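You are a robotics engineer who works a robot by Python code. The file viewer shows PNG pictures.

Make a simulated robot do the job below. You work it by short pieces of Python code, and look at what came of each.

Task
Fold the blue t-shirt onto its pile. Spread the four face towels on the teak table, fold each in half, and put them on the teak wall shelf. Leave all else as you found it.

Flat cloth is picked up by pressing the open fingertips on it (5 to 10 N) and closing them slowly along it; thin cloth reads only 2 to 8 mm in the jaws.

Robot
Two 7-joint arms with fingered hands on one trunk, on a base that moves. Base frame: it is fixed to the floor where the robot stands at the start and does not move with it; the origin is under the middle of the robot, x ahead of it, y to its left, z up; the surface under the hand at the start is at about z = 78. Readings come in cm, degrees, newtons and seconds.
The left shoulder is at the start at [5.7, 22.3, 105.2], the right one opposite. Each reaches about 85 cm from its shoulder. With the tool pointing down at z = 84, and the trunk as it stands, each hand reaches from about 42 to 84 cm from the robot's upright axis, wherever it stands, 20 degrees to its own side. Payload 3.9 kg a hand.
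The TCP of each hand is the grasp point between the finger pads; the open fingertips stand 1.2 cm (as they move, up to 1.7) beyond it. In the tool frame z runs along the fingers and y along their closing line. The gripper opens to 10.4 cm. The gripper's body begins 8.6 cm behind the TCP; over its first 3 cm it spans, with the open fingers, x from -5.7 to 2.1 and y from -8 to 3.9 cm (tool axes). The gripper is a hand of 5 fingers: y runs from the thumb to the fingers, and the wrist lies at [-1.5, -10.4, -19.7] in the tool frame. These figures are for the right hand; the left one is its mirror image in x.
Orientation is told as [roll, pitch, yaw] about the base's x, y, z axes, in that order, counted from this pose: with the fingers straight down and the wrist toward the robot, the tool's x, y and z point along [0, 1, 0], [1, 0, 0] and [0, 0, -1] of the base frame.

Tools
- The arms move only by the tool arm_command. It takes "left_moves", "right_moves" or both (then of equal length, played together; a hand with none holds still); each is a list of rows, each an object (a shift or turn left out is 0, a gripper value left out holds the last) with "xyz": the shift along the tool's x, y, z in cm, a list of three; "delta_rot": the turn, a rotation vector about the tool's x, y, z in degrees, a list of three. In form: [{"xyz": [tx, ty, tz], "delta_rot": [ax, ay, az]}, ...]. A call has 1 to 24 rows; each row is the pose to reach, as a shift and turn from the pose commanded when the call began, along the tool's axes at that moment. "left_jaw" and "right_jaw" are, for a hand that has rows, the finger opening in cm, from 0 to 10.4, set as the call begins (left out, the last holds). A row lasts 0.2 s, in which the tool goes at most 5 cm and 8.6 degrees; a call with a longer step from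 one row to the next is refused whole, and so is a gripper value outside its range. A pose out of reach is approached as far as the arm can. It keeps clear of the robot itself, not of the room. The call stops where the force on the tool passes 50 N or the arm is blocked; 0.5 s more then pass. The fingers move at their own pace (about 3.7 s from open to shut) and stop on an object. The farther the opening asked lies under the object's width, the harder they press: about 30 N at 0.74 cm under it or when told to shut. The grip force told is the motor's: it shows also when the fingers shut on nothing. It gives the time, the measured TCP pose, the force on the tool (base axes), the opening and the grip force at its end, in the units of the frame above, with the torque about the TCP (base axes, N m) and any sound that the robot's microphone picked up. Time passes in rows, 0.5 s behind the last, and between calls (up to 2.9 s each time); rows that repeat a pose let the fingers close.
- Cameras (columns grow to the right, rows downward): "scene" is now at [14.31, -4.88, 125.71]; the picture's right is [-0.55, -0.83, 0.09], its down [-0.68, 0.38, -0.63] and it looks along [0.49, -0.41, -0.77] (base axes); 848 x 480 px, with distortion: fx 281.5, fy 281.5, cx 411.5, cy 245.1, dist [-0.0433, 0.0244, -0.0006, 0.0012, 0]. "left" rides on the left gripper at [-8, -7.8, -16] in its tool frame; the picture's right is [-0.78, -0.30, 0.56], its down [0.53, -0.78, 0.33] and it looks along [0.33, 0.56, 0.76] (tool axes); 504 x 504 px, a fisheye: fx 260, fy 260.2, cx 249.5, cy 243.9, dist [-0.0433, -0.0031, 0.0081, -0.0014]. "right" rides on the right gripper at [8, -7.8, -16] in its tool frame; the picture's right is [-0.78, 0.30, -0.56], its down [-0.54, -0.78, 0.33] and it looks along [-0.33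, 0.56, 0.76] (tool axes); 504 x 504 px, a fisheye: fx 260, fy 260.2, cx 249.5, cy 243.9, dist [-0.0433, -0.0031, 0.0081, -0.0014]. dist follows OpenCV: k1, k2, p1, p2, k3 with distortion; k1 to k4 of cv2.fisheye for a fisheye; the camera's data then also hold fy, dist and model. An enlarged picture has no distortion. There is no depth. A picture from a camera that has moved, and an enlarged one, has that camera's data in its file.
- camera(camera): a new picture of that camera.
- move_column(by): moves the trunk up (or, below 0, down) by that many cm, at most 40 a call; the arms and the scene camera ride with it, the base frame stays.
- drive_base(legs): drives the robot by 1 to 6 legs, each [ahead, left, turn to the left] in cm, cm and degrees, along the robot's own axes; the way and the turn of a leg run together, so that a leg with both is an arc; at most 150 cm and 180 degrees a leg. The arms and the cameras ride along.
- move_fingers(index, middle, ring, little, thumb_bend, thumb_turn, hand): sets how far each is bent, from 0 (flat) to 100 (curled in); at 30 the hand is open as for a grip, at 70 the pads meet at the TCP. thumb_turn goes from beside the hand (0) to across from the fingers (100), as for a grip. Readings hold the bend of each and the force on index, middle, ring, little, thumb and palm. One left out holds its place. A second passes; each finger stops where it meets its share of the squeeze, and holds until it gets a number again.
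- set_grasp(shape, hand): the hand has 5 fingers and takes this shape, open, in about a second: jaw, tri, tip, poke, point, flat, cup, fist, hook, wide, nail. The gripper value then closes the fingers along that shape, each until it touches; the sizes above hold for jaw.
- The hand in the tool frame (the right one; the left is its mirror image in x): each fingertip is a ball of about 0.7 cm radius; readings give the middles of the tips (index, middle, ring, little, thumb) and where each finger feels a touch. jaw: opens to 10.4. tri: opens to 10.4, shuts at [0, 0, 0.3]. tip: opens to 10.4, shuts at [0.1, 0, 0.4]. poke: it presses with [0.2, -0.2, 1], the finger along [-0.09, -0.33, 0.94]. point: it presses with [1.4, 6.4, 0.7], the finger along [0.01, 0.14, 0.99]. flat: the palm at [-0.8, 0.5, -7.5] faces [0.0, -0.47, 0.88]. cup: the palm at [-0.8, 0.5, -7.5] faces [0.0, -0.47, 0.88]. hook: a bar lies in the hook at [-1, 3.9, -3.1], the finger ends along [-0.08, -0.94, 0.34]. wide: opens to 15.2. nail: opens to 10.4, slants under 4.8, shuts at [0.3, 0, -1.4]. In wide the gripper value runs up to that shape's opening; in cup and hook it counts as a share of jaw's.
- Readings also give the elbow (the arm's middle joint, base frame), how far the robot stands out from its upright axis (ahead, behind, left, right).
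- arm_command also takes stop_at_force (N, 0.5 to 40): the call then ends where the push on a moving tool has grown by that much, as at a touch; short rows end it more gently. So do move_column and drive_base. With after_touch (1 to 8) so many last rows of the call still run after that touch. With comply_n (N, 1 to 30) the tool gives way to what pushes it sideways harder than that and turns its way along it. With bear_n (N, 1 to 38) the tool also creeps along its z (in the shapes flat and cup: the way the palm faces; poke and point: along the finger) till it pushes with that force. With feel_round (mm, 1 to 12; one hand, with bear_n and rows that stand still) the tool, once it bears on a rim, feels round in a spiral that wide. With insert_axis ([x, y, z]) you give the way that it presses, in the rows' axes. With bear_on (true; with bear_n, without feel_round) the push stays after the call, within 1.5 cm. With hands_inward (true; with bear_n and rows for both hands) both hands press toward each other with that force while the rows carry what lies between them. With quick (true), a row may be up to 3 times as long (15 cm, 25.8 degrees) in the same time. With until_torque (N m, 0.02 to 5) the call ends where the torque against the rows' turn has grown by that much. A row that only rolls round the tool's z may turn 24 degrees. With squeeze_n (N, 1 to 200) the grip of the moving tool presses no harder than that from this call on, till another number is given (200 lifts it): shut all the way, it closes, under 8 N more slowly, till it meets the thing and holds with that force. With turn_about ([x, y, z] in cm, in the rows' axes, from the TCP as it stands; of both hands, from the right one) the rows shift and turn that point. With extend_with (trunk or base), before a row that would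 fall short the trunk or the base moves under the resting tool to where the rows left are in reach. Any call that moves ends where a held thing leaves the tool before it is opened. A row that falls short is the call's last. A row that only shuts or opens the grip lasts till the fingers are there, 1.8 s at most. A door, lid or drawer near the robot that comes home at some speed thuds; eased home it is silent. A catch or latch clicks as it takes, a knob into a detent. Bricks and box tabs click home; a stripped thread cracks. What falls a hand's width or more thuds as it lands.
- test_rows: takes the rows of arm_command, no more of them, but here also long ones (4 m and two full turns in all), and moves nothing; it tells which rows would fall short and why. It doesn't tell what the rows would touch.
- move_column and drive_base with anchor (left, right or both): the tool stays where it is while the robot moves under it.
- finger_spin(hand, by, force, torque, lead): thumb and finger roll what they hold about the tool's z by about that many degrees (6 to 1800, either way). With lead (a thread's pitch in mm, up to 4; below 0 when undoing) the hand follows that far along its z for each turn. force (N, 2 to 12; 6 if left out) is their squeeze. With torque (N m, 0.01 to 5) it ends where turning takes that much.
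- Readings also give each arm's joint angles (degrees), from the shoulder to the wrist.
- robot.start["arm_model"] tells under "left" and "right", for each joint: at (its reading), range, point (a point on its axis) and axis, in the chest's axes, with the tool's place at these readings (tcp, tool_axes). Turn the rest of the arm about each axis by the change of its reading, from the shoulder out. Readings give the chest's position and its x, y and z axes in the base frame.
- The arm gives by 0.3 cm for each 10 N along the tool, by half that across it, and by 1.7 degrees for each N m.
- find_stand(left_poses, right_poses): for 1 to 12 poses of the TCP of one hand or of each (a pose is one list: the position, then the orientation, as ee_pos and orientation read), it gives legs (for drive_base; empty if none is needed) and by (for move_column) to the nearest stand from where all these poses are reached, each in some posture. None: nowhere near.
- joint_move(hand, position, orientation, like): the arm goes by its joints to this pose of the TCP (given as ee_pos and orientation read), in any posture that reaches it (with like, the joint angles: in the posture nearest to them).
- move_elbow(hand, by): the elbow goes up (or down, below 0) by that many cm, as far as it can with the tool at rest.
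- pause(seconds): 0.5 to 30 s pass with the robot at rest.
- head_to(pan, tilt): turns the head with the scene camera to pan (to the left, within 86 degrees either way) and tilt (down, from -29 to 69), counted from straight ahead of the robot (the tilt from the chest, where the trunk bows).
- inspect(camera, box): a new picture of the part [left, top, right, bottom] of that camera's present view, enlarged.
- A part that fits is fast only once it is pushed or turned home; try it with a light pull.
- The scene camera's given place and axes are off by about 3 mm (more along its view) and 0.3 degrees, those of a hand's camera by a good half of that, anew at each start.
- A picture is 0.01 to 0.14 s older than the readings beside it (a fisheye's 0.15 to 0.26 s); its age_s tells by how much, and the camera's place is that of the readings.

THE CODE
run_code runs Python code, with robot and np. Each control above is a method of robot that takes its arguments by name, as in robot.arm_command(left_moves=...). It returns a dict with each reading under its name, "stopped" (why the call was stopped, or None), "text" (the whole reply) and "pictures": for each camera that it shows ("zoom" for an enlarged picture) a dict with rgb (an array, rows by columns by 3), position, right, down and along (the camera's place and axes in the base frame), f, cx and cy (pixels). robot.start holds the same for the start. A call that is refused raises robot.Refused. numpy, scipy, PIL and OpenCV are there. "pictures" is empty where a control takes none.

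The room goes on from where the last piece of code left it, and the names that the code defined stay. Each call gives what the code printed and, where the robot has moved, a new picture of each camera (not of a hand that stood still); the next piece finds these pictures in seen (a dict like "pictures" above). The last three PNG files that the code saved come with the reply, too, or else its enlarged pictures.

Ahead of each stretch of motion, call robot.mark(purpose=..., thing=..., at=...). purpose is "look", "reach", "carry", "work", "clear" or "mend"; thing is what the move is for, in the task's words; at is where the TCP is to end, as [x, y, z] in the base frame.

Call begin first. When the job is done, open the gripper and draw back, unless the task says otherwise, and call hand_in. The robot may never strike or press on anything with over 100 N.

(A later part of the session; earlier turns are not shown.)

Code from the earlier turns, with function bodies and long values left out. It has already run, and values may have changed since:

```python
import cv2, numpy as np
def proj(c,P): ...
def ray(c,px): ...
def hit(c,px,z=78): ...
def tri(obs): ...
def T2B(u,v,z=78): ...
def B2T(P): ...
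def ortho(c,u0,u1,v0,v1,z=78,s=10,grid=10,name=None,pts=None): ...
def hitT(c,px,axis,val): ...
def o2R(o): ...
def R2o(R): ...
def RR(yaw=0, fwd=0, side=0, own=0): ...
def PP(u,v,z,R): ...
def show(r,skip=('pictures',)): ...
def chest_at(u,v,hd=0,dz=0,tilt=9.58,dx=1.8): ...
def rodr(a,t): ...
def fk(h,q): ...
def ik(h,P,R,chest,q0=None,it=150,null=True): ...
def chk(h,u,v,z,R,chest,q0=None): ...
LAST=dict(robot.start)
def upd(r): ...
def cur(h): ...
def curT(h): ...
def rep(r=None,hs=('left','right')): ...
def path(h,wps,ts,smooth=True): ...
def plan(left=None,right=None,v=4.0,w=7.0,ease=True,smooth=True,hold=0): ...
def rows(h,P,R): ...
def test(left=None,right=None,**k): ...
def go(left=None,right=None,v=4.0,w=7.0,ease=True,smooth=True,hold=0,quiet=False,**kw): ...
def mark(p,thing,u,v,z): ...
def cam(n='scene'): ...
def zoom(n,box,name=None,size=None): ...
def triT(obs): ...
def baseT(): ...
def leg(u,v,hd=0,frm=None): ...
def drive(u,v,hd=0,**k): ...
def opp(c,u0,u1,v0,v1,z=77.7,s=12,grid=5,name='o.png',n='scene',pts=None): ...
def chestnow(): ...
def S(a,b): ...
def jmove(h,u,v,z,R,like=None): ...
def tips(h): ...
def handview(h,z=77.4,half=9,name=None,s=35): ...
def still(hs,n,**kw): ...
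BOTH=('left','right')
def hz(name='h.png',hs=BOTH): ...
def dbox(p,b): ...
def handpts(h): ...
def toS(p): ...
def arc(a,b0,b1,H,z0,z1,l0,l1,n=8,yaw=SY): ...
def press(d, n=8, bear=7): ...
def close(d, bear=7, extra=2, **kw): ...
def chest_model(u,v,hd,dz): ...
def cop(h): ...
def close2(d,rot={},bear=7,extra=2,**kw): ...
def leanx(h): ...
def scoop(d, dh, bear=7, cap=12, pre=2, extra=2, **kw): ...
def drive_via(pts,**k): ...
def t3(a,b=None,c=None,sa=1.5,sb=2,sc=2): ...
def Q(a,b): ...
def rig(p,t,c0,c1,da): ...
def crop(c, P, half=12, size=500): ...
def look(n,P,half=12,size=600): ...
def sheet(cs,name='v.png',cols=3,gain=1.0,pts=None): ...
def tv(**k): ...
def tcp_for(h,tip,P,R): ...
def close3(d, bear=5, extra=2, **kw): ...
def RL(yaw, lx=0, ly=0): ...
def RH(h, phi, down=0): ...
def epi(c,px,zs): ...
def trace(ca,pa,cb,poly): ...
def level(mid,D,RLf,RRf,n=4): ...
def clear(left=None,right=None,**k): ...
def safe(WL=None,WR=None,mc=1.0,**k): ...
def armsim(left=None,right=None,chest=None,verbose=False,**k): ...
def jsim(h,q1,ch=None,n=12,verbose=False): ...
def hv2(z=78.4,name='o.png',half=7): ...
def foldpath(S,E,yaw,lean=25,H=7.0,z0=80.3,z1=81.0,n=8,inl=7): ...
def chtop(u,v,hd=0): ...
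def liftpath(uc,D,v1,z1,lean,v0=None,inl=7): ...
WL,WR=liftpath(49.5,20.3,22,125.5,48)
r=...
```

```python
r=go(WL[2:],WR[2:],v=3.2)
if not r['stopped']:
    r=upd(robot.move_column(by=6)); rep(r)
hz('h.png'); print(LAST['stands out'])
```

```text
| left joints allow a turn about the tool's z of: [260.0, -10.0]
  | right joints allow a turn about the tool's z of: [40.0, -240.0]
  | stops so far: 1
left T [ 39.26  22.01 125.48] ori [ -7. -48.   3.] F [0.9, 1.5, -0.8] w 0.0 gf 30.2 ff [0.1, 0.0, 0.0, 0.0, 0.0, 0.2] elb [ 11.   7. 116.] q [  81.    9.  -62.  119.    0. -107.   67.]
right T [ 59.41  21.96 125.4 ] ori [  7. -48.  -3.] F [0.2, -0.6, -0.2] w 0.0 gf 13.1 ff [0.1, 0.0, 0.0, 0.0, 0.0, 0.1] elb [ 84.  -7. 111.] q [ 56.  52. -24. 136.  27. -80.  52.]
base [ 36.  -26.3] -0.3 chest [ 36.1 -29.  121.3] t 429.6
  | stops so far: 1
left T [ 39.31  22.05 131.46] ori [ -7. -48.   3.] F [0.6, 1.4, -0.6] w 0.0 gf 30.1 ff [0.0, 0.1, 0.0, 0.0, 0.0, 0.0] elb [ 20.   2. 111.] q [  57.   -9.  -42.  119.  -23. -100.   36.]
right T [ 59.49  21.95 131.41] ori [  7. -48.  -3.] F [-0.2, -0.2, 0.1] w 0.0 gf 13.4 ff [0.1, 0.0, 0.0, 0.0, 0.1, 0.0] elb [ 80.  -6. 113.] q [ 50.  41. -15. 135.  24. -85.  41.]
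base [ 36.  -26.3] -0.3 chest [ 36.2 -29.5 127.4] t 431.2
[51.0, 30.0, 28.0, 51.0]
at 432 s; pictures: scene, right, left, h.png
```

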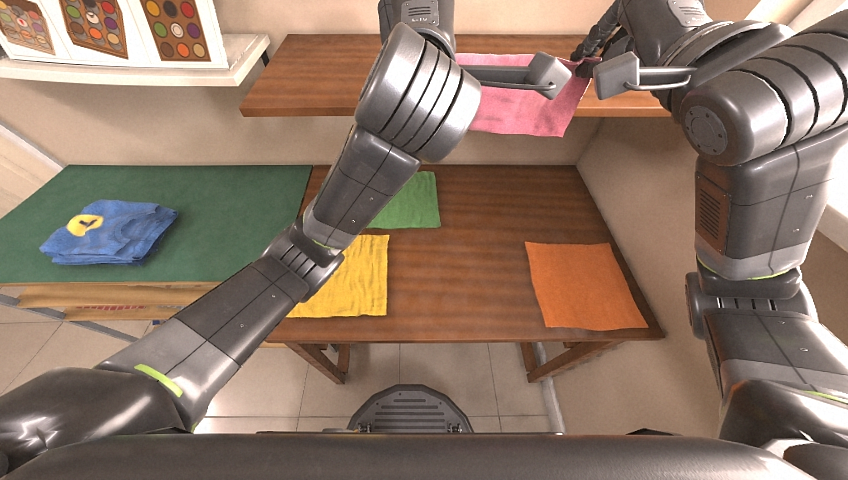

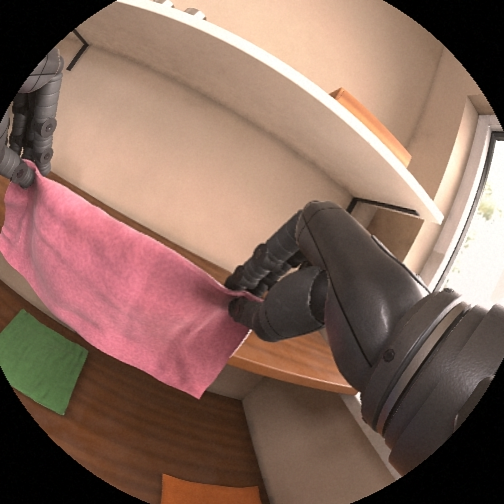

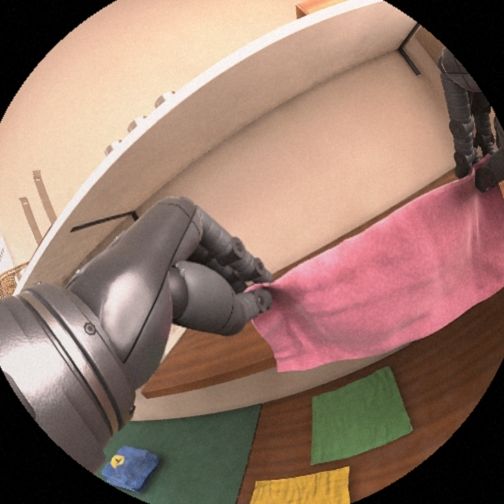

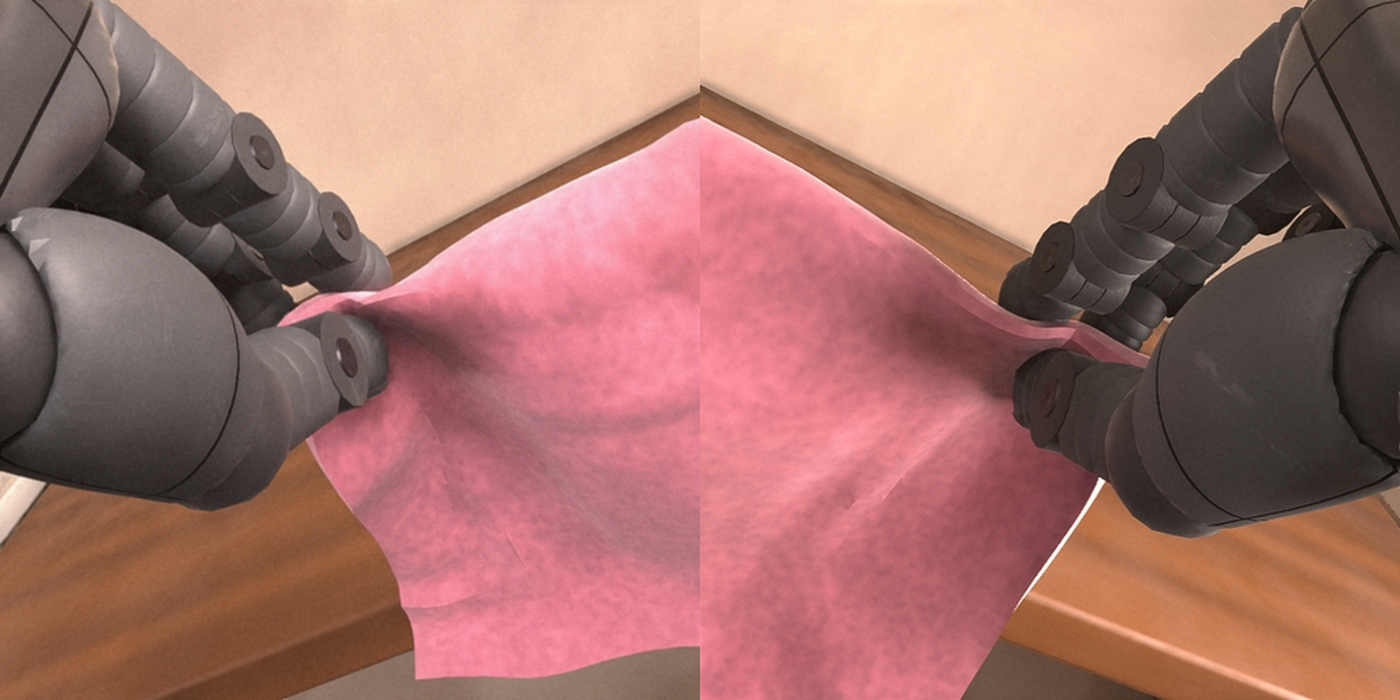

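```python
drive(37,-16.5,0)
def shelfpath(uc,D,vend,lean0=48,lean1=22,inl=7,zs=119.5):
    prof=[(vend-13.5,zs+11.8),(vend-10.8,zs+10.2),(vend-7,zs+8),(vend-3,zs+5.2),(vend,zs+3.1)]
    L=np.linspace(lean0-8,lean1,len(prof))
    return [[uc-D/2,v,z,RR(-3,l,inl)] for (v,z),l in zip(prof,L)],[[uc+D/2,v,z,RR(3,l,-inl)] for (v,z),l in zip(prof,L)]
WL,WR=shelfpath(50,20.3,58)
a=armsim(WL,WR,v=2.5,verbose=True); b=safe(WL,WR,v=2.5)
c=cam(); opp(c,0,100,25,70,z=119.5,s=11)
```

```text
| stops so far: 1
left T [ 40.04  31.87 131.46] ori [ -7. -48.   4.] F [0.8, 1.7, -0.9] w 0.0 gf 30.2 ff [0.1, 0.0, 0.0, 0.0, 0.0, 0.0] elb [ 21.  12. 111.] q [  57.   -8.  -42.  119.  -23. -100.   36.]
right T [ 60.19  31.9  131.44] ori [  7. -48.  -3.] F [0.3, -0.4, -0.5] w 0.0 gf 13.5 ff [0.0, 0.0, 0.0, 0.0, 0.0, 0.1] elb [ 80.   5. 113.] q [ 50.  41. -15. 135.  24. -85.  41.]
base [ 37.1 -16.8] 0.3 chest [ 37.3 -19.6 127.4] t 433.5
left 0 [ 20.8  12.3 111.7] [ 58.  -8. -41. 115. -21. -98.  37.] 0.0
left 1 [ 20.7  12.6 112.1] [ 59.  -8. -39. 112. -20. -96.  37.] 0.0
left 2 [ 20.7  12.9 112.6] [ 60.  -8. -37. 108. -18. -93.  36.] 0.0
left 3 [ 20.6  13.2 113.3] [ 61.  -8. -36. 104. -16. -91.  36.] 0.0
left 4 [ 20.7  13.6 114.2] [ 63.  -8. -34.  99. -14. -88.  36.] 0.0
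left 5 [ 20.8  14.1 115.2] [ 65.  -9. -32.  93. -11. -85.  36.] 0.0
left 6 [ 21.   14.5 116.3] [ 67.  -9. -31.  87.  -9. -83.  35.] 0.0
left 7 [ 21.2  14.7 117.1] [ 68. -10. -29.  80.  -7. -80.  34.] 0.0
left 8 [ 21.4  15.  118.1] [ 70. -10. -28.  73.  -5. -77.  34.] 0.0
left 9 [ 21.7  15.2 119.1] [ 72. -11. -27.  67.  -3. -74.  33.] 0.0
left 10 [ 22.   15.4 120.2] [ 74. -11. -27.  60.  -2. -70.  32.] 0.0
left 11 [ 22.4  15.6 121.5] [ 76. -12. -26.  53.  -1. -67.  32.] 0.0
left 12 [ 22.9  15.7 123.2] [ 79. -13. -25.  45.   1. -64.  31.] 0.0
left 13 [ 23.6  15.8 125.4] [ 83. -14. -24.  35.   3. -59.  30.] 0.0
left arm {'teak': (5.2, 10, 0.5)} end elb [ 24.  16. 125.] q [ 83. -14. -24.  35.   3. -59.  30.] marg 9
right 0 [ 80.1   5.1 112.9] [ 51.  40. -16. 131.  24. -83.  40.] 0.0
right 1 [ 79.6   5.9 113.2] [ 52.  39. -17. 128.  24. -82.  39.] 0.0
right 2 [ 79.    6.7 113.7] [ 54.  38. -19. 123.  24. -81.  38.] 0.0
right 3 [ 78.3   7.6 114.2] [ 56.  36. -20. 118.  24. -79.  36.] 0.0
right 4 [ 77.5   8.5 114.9] [ 59.  35. -22. 113.  25. -78.  35.] 0.0
right 5 [ 76.6   9.6 115.7] [ 61.  33. -23. 107.  25. -76.  33.] 0.0
right 6 [ 75.7  10.5 116.6] [ 64.  31. -24. 100.  27. -75.  30.] 0.0
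right 7 [ 74.9  11.3 117.1] [ 65.  30. -26.  94.  28. -74.  28.] 0.0
right 8 [ 73.9  12.  117.8] [ 67.  28. -27.  87.  29. -72.  26.] 0.0
right 9 [ 73.   12.7 118.4] [ 69.  26. -28.  81.  30. -70.  24.] 0.0
right 10 [ 72.1  13.3 119. ] [ 70.  25. -28.  75.  31. -68.  22.] 0.0
right 11 [ 71.2  13.9 119.7] [ 72.  23. -29.  69.  31. -66.  19.] 0.0
right 12 [ 70.2  14.5 120.7] [ 74.  21. -30.  62.  32. -65.  17.] 0.0
right 13 [ 69.1  15.1 121.8] [ 76.  19. -30.  55.  33. -63.  14.] 0.0
right arm {'teak': (4.6, 12, 0.5)} end elb [ 69.  15. 122.] q [ 76.  19. -30.  55.  33. -63.  14.] marg 42
left {}
right {}
N 14 ['every row is in reach']
at 435 s; pictures: scene, right, left, o.png
```

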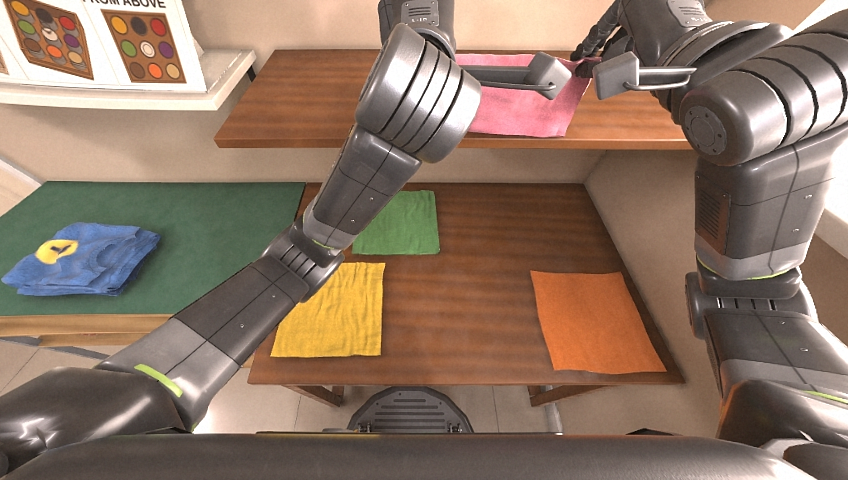

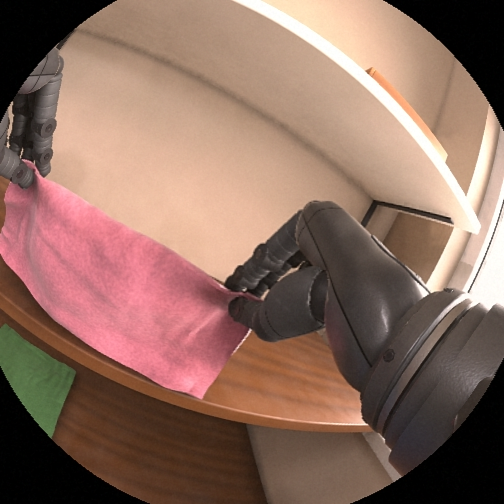

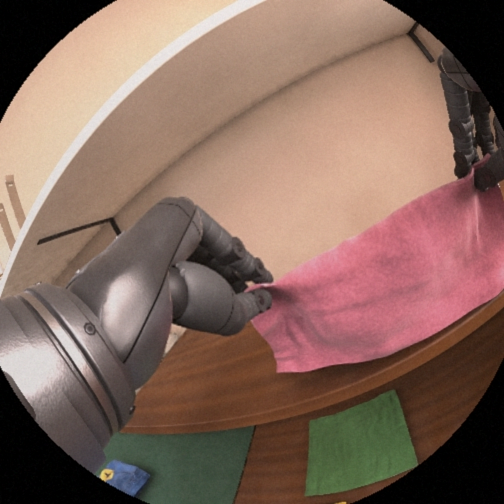

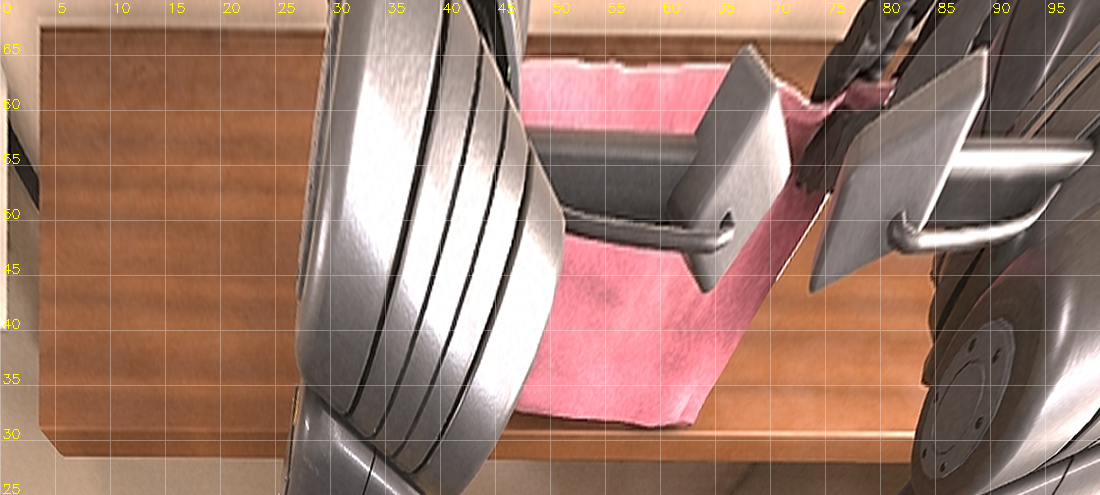

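```python
WL,WR=shelfpath(50,20.3,58.8,lean1=24,zs=119.6)
a=armsim(WL,WR,v=2.5); b=safe(WL,WR,v=2.5)
if a>2 and b:
    go(WL,WR,v=2.5)
    hz('h.png'); c=cam(); opp(c,25,75,28,68,z=120.2,s=18); print(tips('left').round(1)); print(tips('right').round(1))
```

```text
left arm {'teak': (5.1, 11, 0.5)} end elb [ 24.  16. 126.] q [ 83. -14. -24.  33.   2. -56.  31.] marg 9
right arm {'teak': (4.3, 12, 0.5)} end elb [ 69.  15. 122.] q [ 76.  19. -30.  54.  33. -60.  14.] marg 42
left {}
right {}
N 14 ['every row is in reach']
  | left joints allow a turn about the tool's z of: [30.0, -20.0]
  | right joints allow a turn about the tool's z of: [70.0, -40.0]
  | stops so far: 1
left T [ 39.9   58.82 122.7 ] ori [ -6. -24.  -0.] F [-0.1, 0.5, 0.0] w 0.0 gf 30.1 ff [0.1, 0.1, 0.0, 0.0, 0.1, 0.1] elb [ 20.  17. 128.] q [ 89.  -6. -56.  36.  28. -55.  43.]
right T [ 60.13  58.87 122.73] ori [  6. -24.   0.] F [0.0, 0.0, 1.2] w 0.0 gf 13.7 ff [0.0, 0.1, 0.1, 0.0, 0.1, 0.0] elb [ 69.  15. 122.] q [ 76.  19. -30.  56.  32. -61.  15.]
base [ 37.1 -16.9] 0.3 chest [ 37.2 -19.4 127.4] t 438.5
[[ 40.8  59.5 122.6]
 [ 38.7  59.4 122.2]
 [ 37.2  59.  122.5]
 [ 35.5  58.8 123.5]
 [ 40.1  58.2 122.1]]
[[ 59.7  59.2 122.5]
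 [ 61.2  59.7 122.3]
 [ 62.9  59.  122.4]
 [ 64.6  58.6 123.5]
 [ 60.5  57.8 121.9]]
at 439 s; pictures: scene, right, left, h.png, o.png
```

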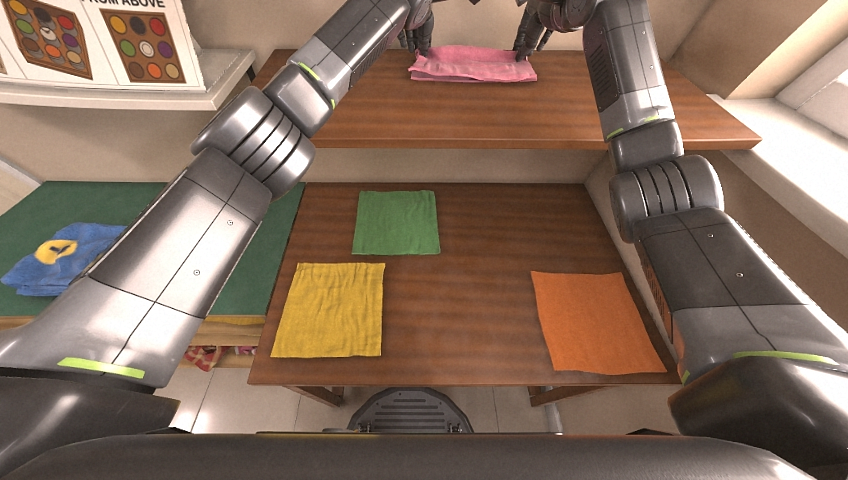

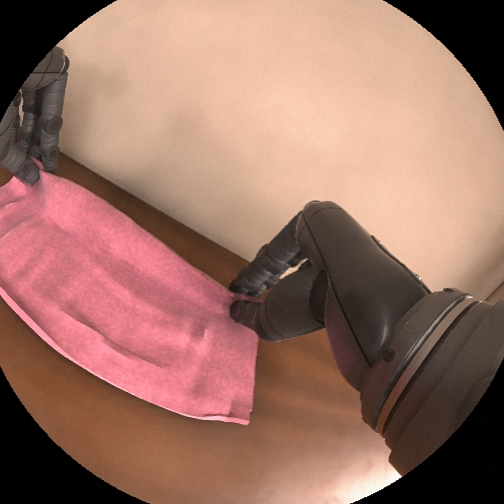

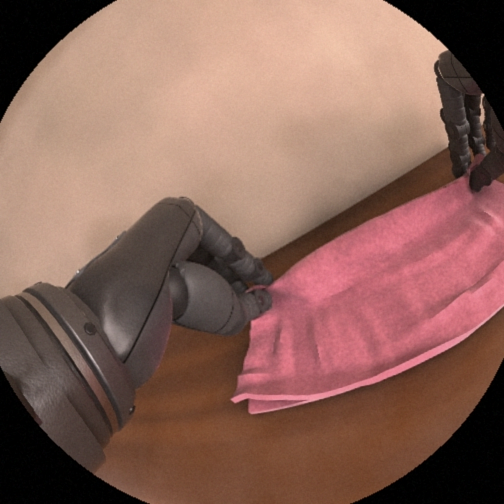

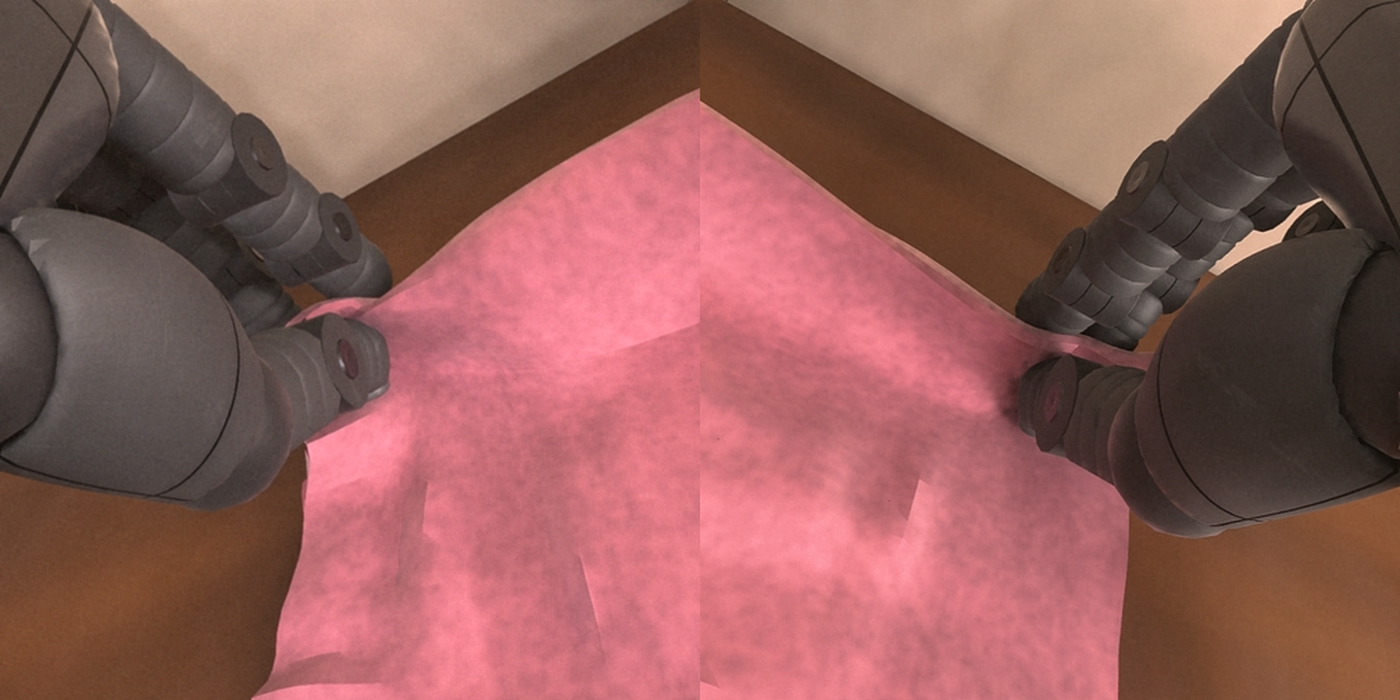

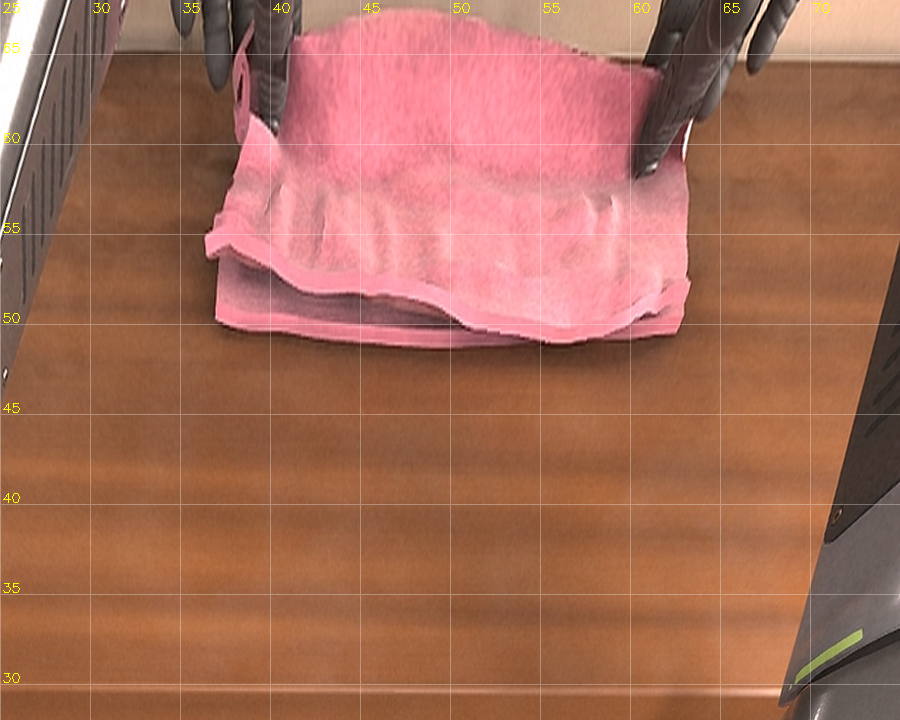

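```python
Rl,Rr=cur('left')[1],cur('right')[1]
WL=[[38.3,60.2,122.6,Rl],[35,60.6,123,Rl],[33,58,126.5,RR(-3,28,7)],[32,46,129,RR(-3,35,7)]]
WR=[[61.7,60.3,122.6,Rr],[65,60.7,123,Rr],[66.5,58,126.5,RR(3,28,-7)],[63,46,129,RR(3,35,-7)]]
a=armsim(WL,WR,v=2.5); b=safe(WL,WR,v=2.5)
if a>2 and b:
    mark('clear','pink face towel',63,46,129)
    still(BOTH,3,left_jaw=2.7,right_jaw=2.7)
    go(WL,WR,v=2.5)
    P=(50,55,120); V=[look('scene',P,15),look('left',P,15),look('right',P,15)]; sheet(V,gain=1.0)
    opp(cam('left'),30,70,42,68,z=120.2,s=22,n='left')
```

```text
left arm {} end elb [  5.  16. 123.] q [ 80.  20. -55.  95.  20. -80.  58.] marg 35
right arm {'teak': (4.6, 0, 0.25)} end elb [ 77.   9. 116.] q [ 62.  35. -22.  99.  31. -74.  28.] marg 41
left {'wall': (3.1, 'knuckle')}
right {'wall': (3.0, 'knuckle')}
N 11 ['every row is in reach']
  | left joints allow a turn about the tool's z of: [30.0, -20.0]
  | right joints allow a turn about the tool's z of: [70.0, -40.0]
  | stops so far: 1
left T [ 39.83  58.8  122.68] ori [ -7. -24.   0.] F [0.2, 1.1, 0.2] w 2.92 gf 0.1 ff [0.0, 0.0, 0.0, 0.1, 0.1, 0.1] elb [ 20.  17. 128.] q [ 89.  -6. -56.  35.  28. -55.  43.]
right T [ 60.14  58.86 122.83] ori [  6. -24.   0.] F [-0.1, -0.4, 3.1] w 2.83 gf 0.0 ff [0.0, 0.0, 0.1, 0.0, 0.1, 0.0] elb [ 69.  15. 122.] q [ 76.  19. -30.  56.  32. -61.  15.]
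base [ 37.1 -16.9] 0.3 chest [ 37.2 -19.4 127.5] t 440.3
  | left joints allow a turn about the tool's z of: [140.0, -120.0]
  | right joints allow a turn about the tool's z of: [170.0, -140.0]
  | stops so far: 1
left T [ 32.07  45.99 129.05] ori [ -6. -35.   1.] F [0.6, 1.5, -0.6] w 2.92 gf 0.1 ff [0.0, 0.1, 0.1, 0.0, 0.1, 0.1] elb [  3.  15. 128.] q [ 90.  25. -68.  95.  27. -76.  67.]
right T [ 62.96  46.   128.82] ori [  7. -35.  -1.] F [-0.1, -0.6, 0.0] w 2.6 gf 0.1 ff [0.1, 0.1, 0.0, 0.0, 0.0, 0.0] elb [ 77.   9. 116.] q [ 62.  35. -23. 100.  31. -74.  28.]
base [ 37.1 -16.9] 0.3 chest [ 37.2 -19.5 127.4] t 443.7
at 444 s; pictures: scene, right, left, v.png, o.png
```

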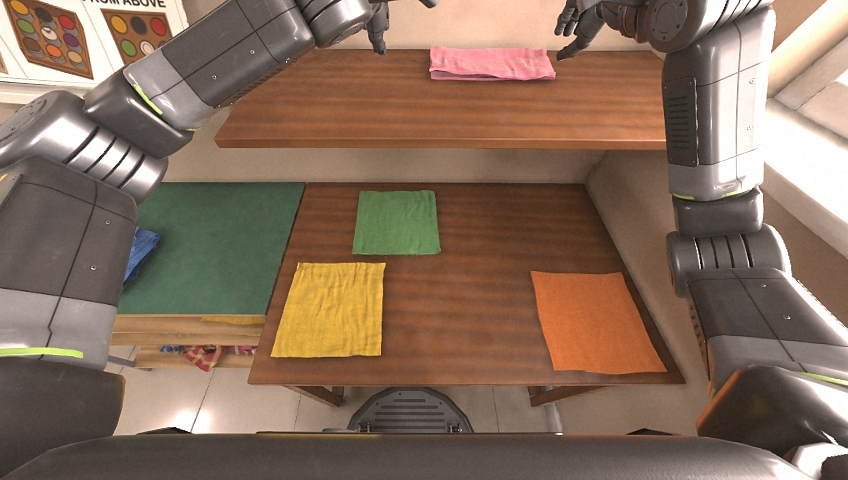

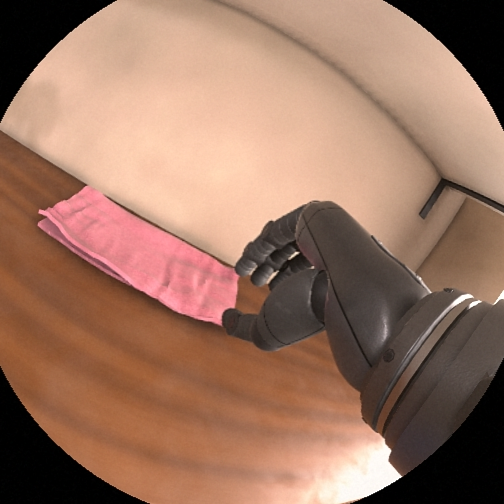

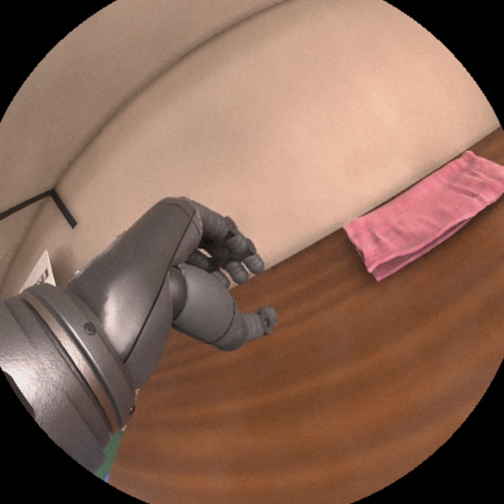

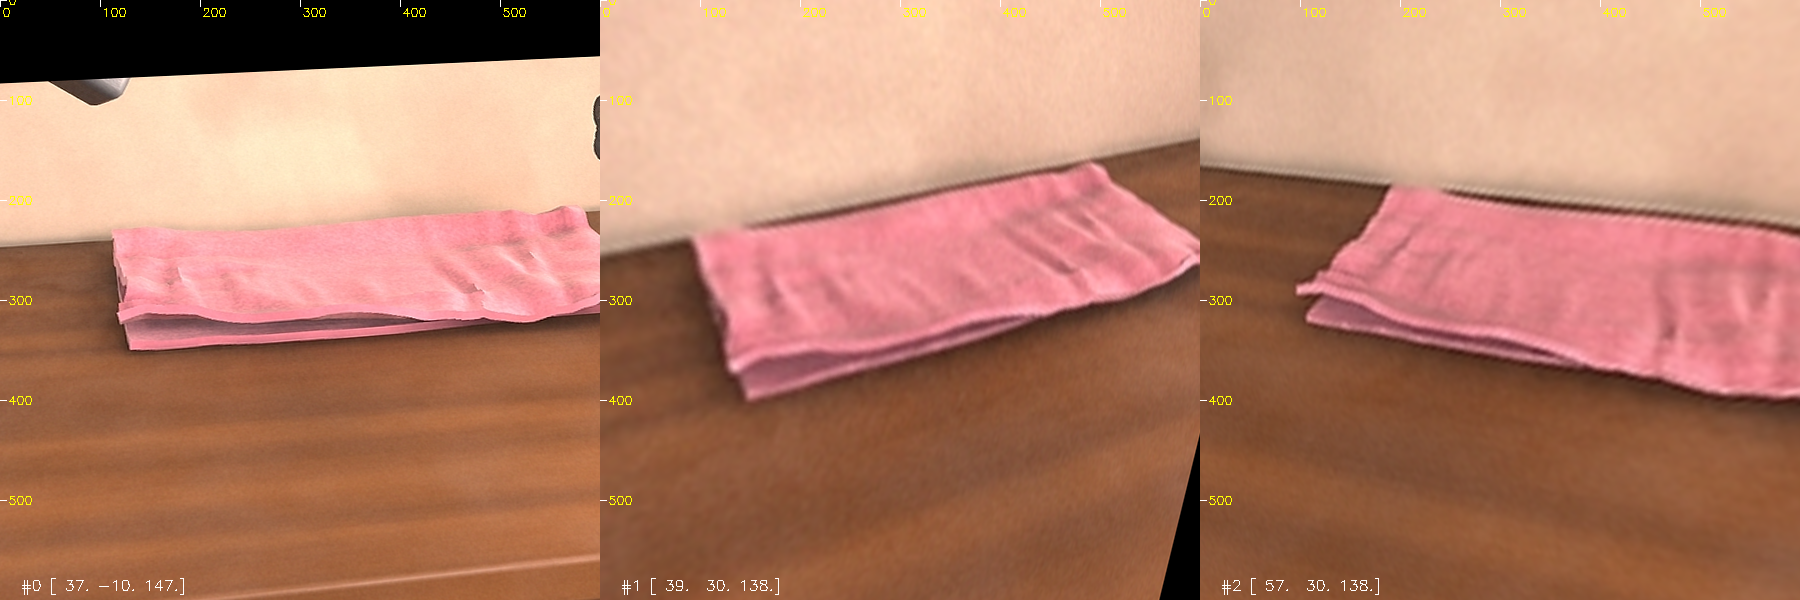

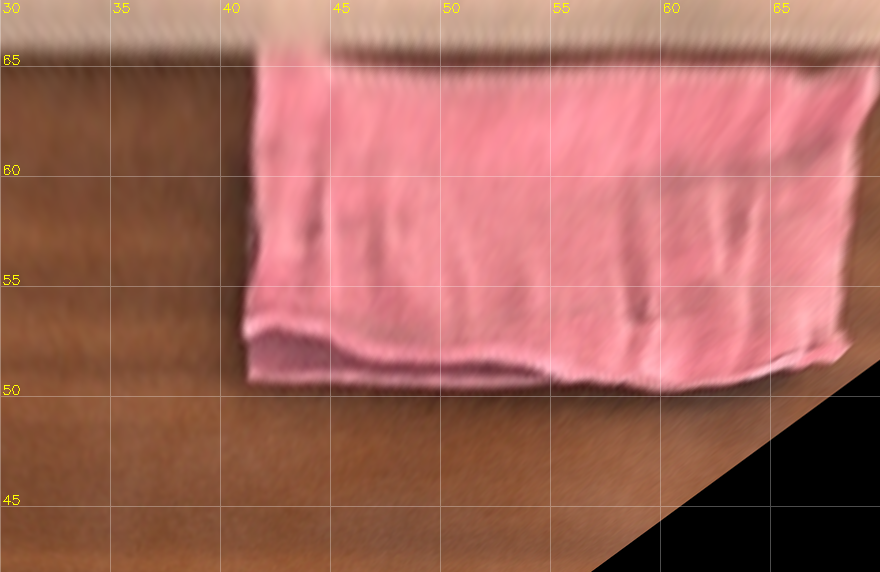

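```python
mark('reach','yellow face towel',27.6,30.7,79.5)
drive(19,-28,0)
RPl=RL(-3,-3,6); RPr=RL(3,-3,-6)
pl,pr=curT('left'),curT('right')
WL=[[11,22,127.5,RR(-3,35,7)],[9,18.5,115,RR(-3,27,7)],[7.5,19,98,RR(-3,15,7)],[7.2,26.5,87,RR(-3,3,6)],[7.2,30.8,82.5,RPl]]
WR=[[39,22,127.5,RR(3,35,-7)],[34,18.5,115,RR(3,27,-7)],[30,19,98,RR(3,15,-7)],[28,26.5,87,RR(3,3,-6)],[27.7,30.8,82.5,RPr]]
a=armsim(WL,WR,v=4); b=safe(WL,WR,v=4); print(a,b)
if a>2 and b:
    go(WL,WR,v=4,left_jaw=3.0,right_jaw=3.0)
    hv2(); print(tips('left').round(1)[[0,1,4]],tips('right').round(1)[[0,1,4]])
```

```text
| stops so far: 1
left T [ 14.3   34.8  129.08] ori [ -6. -35.   1.] F [0.7, 1.2, -0.5] w 2.92 gf 0.1 ff [0.0, 0.0, 0.0, 0.0, 0.0, 0.1] elb [-15.   4. 128.] q [ 90.  25. -68.  95.  27. -76.  67.]
right T [ 45.26  34.59 128.82] ori [  7. -35.  -2.] F [-0.1, -0.7, 0.2] w 2.6 gf 0.1 ff [0.1, 0.0, 0.1, 0.1, 0.1, 0.1] elb [ 60.  -2. 116.] q [ 62.  35. -23. 100.  31. -74.  28.]
base [ 18.8 -28.2] -0.2 chest [ 19.  -30.8 127.4] t 446.1
left arm {} end elb [-15.   0. 113.] q [ 61.  25. -87.  67.  43. -44.  58.] marg 48
right arm {} end elb [ 47.  -4. 105.] q [ 42.  13. -48.  64.  23. -57.  37.] marg 36
left {}
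right {}
N 19 ['every row is in reach']
13.4 True
  | left joints allow a turn about the tool's z of: [20.0, -80.0]
  | right joints allow a turn about the tool's z of: [70.0, -60.0]
  | stops so far: 1
left T [ 7.24 30.83 82.4 ] ori [-6.  3. -3.] F [-0.1, 0.3, -0.3] w 3.13 gf 0.0 ff [0.0, 0.0, 0.1, 0.0, 0.0, 0.1] elb [-15.  -0. 113.] q [ 61.  25. -86.  67.  43. -44.  58.]
right T [27.79 30.89 82.49] ori [6. 3. 3.] F [-0.5, -0.3, 0.3] w 2.76 gf 0.1 ff [0.0, 0.0, 0.0, 0.1, 0.0, 0.0] elb [ 47.  -5. 104.] q [ 42.  13. -47.  64.  22. -58.  36.]
base [ 18.9 -28.2] -0.2 chest [ 18.9 -30.8 127.5] t 451.0
[[ 8.  33.  82. ]
 [ 6.3 33.  81.7]
 [ 7.2 28.4 82.2]] [[27.1 33.1 82.1]
 [28.7 33.2 81.8]
 [27.9 28.6 82.4]]
at 451 s; pictures: scene, right, left, o.png
```

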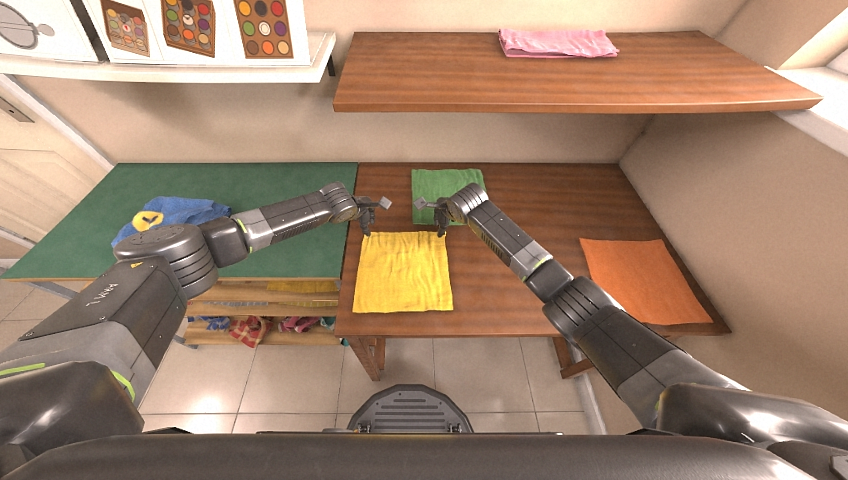

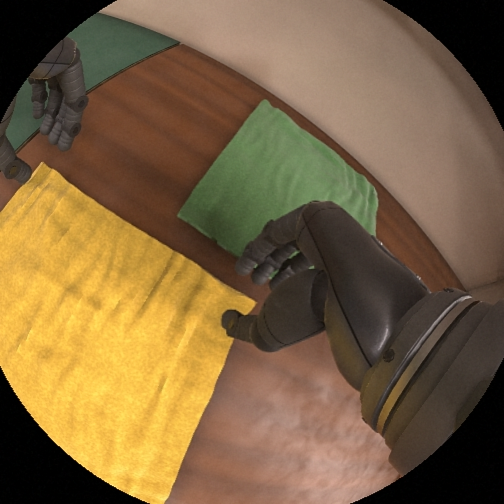

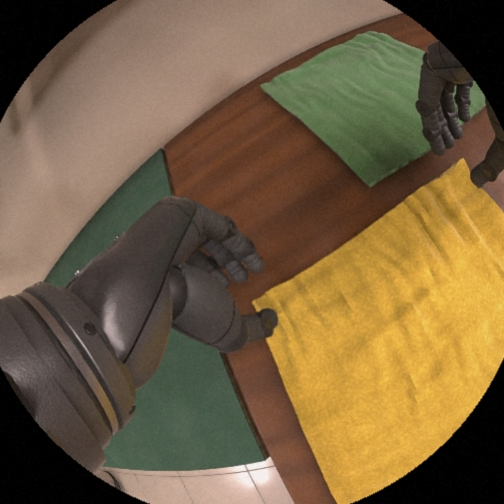

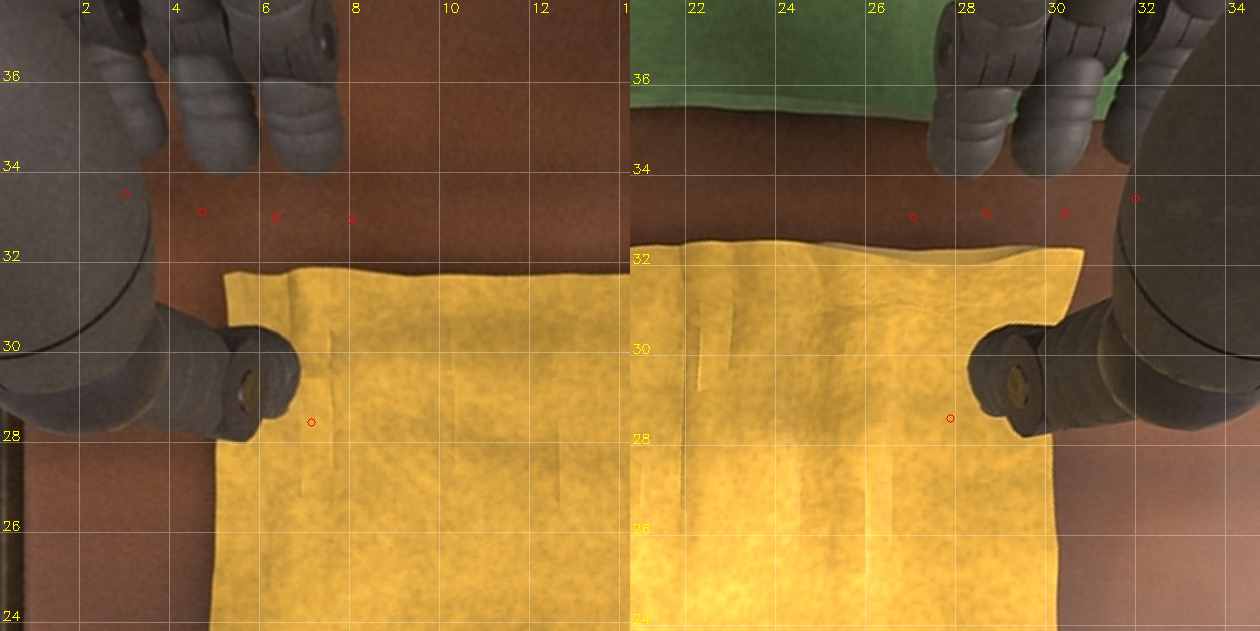

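```python
go([[7.35,30.45,80.2,RPl]],[[27.85,30.8,80.2,RPr]],v=2,quiet=True)
press({'left':[0,0],'right':[0,0]},7,7)
close({'left':-1,'right':-1})
hz('h2.png')
pl,pr=curT('left'),curT('right')
WL,WR=foldpath({'left':(pl[0]-0.1,pl[1]),'right':(pr[0]-0.1,pr[1])},{'left':(6.8,9.1),'right':(27.2,9.5)},1,H=6.7,z0=80.5)
a=armsim(WL,WR,v=2); b=safe(WL,WR,v=2); print(a,b)
if a>1.5 and b:
    mark('work','yellow face towel',27.2,9.5,81)
    r=go(WL[:3],WR[:3],v=2)
    hz('h.png')
```

```text
| left joints allow a turn about the tool's z of: [20.0, -70.0]
  | right joints allow a turn about the tool's z of: [60.0, -60.0]
  | stops so far: 1
left T [ 7.47 30.43 79.22] ori [-6.  3. -3.] F [-0.9, 1.6, 8.7] w 2.78 gf 0.0 ff [0.0, 4.5, 0.0, 0.1, 0.0, 0.0] elb [-14.  -1. 111.] q [ 58.  23. -86.  62.  41. -41.  58.]
right T [27.82 30.76 79.53] ori [6. 3. 3.] F [-0.2, -1.3, 7.1] w 3.1 gf 0.1 ff [0.1, 6.4, 0.0, 0.0, 0.0, 0.0] elb [ 46.  -5. 104.] q [ 41.  11. -47.  59.  22. -52.  35.]
base [ 18.9 -28.2] -0.2 chest [ 18.9 -31.  127.5] t 454.5
  | left joints allow a turn about the tool's z of: [20.0, -80.0]
  | right joints allow a turn about the tool's z of: [70.0, -70.0]
  | stops so far: 1
left T [ 7.54 28.98 79.31] ori [-6.  3. -3.] F [-0.6, -0.7, 7.0] w 0.0 gf 29.9 ff [0.0, 0.0, 0.1, 0.0, 0.1, 0.1] elb [-15.  -1. 111.] q [ 57.  25. -86.  66.  38. -42.  61.]
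right T [27.84 29.17 79.57] ori [6. 3. 3.] F [0.9, -0.6, 6.6] w 0.0 gf 29.7 ff [0.0, 0.0, 0.1, 0.0, 0.1, 0.1] elb [ 47.  -6. 103.] q [ 38.  13. -47.  64.  21. -54.  37.]
base [ 18.9 -28.2] -0.2 chest [ 19.  -31.  127.5] t 456.6
left arm {} end elb [-24. -14. 105.] q [ 29.  43. -91. 112. -36. -69. 107.] marg 32
right arm {} end elb [ 54. -27.  98.] q [ -2.  27. -49. 109. -40. -49.  75.] marg 35
left {}
right {}
N 16 ['every row is in reach']
15.6 True
  | left joints allow a turn about the tool's z of: [30.0, -120.0]
  | right joints allow a turn about the tool's z of: [110.0, -110.0]
  | stops so far: 1
left T [ 7.23 26.09 84.93] ori [-6. -1. -2.] F [0.0, -0.2, -0.4] w 0.0 gf 13.7 ff [0.1, 0.1, 0.0, 0.0, 0.1, 0.0] elb [-20.  -3. 112.] q [ 57.  34. -83.  87.  29. -52.  70.]
right T [27.7  26.19 84.86] ori [ 6. -1.  3.] F [0.1, -0.2, 0.1] w 0.0 gf 13.4 ff [0.1, 0.0, 0.1, 0.1, 0.1, 0.0] elb [ 50.  -8. 102.] q [ 34.  18. -46.  84.  16. -64.  42.]
base [ 18.9 -28.2] -0.2 chest [ 18.9 -30.8 127.5] t 458.5
at 459 s; pictures: scene, right, left, h2.png, h.png
```

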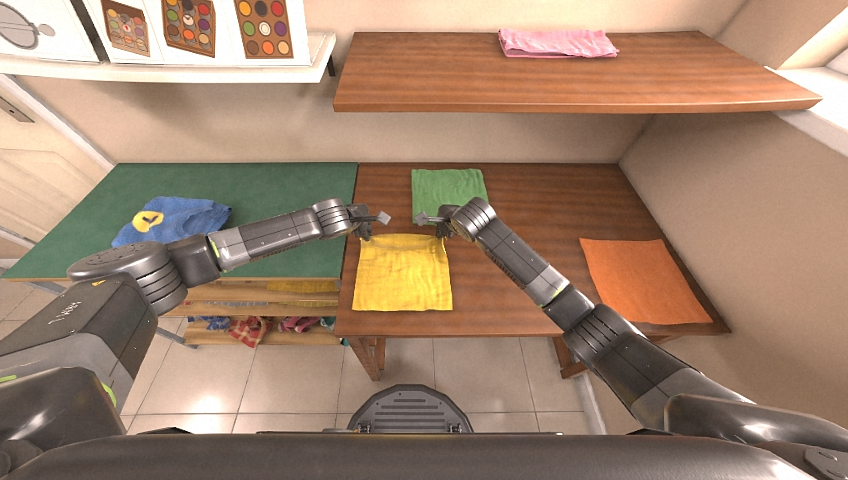

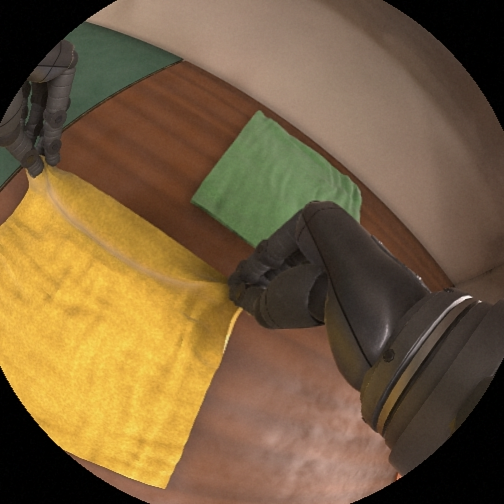

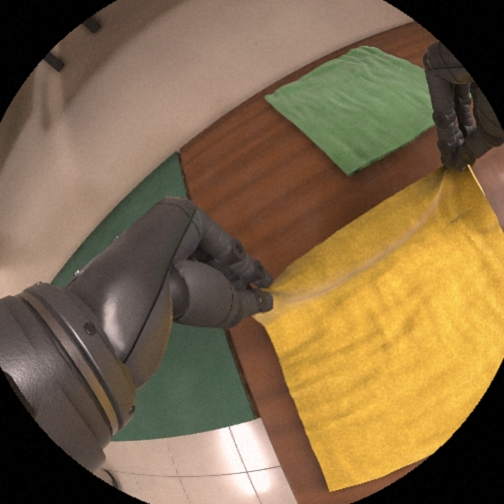

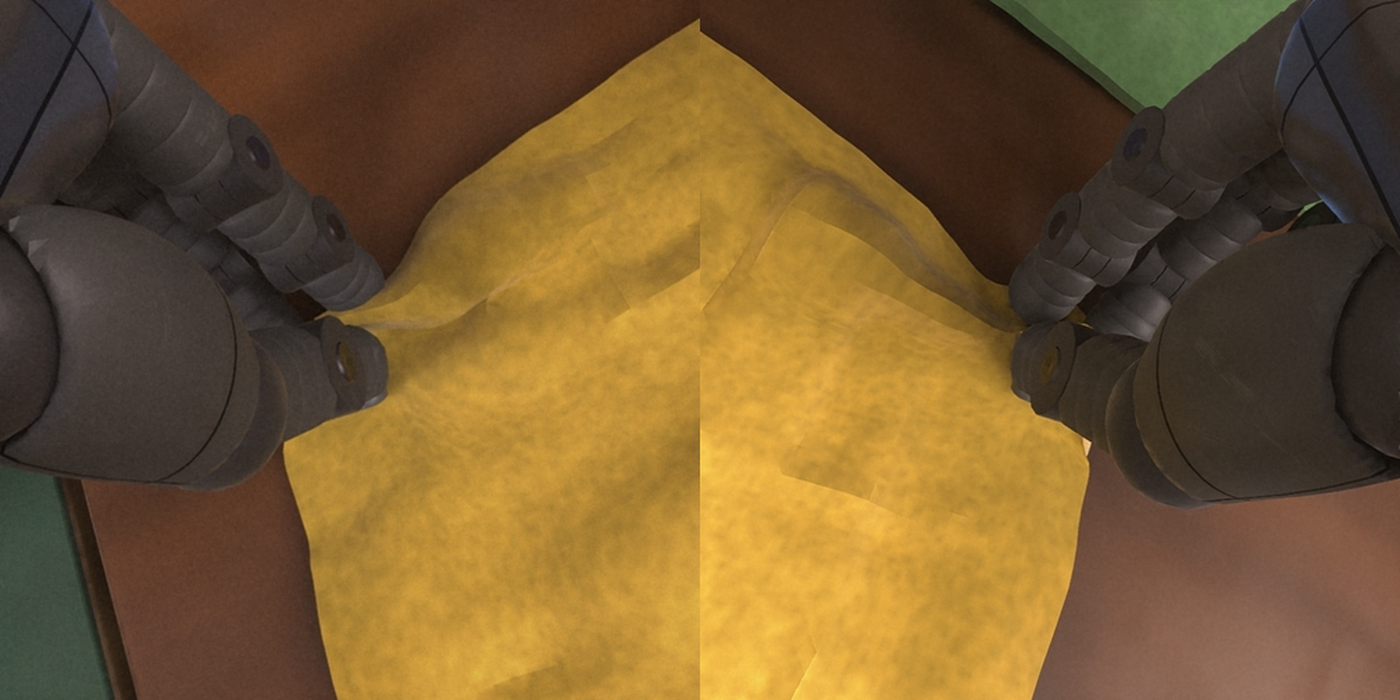

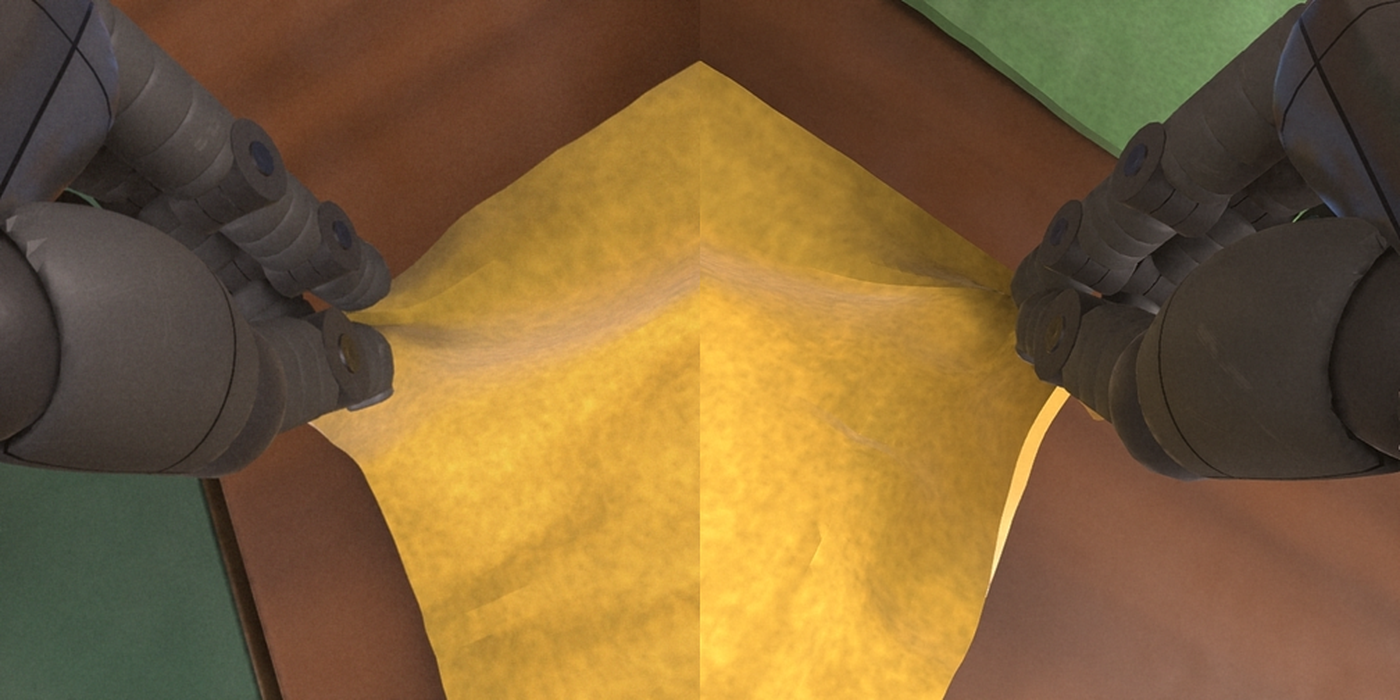

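```python
V=[look('scene',(17.5,26,83),14),look('right',(9,26,84),7),look('left',(26,26,84),7),look('scene',(8,26,84.5),4),look('scene',(27,26,84.5),4),look('left',(17,26,83),10)]; sheet(V,gain=0.95)
```

```text
at 459 s; pictures: v.png
```

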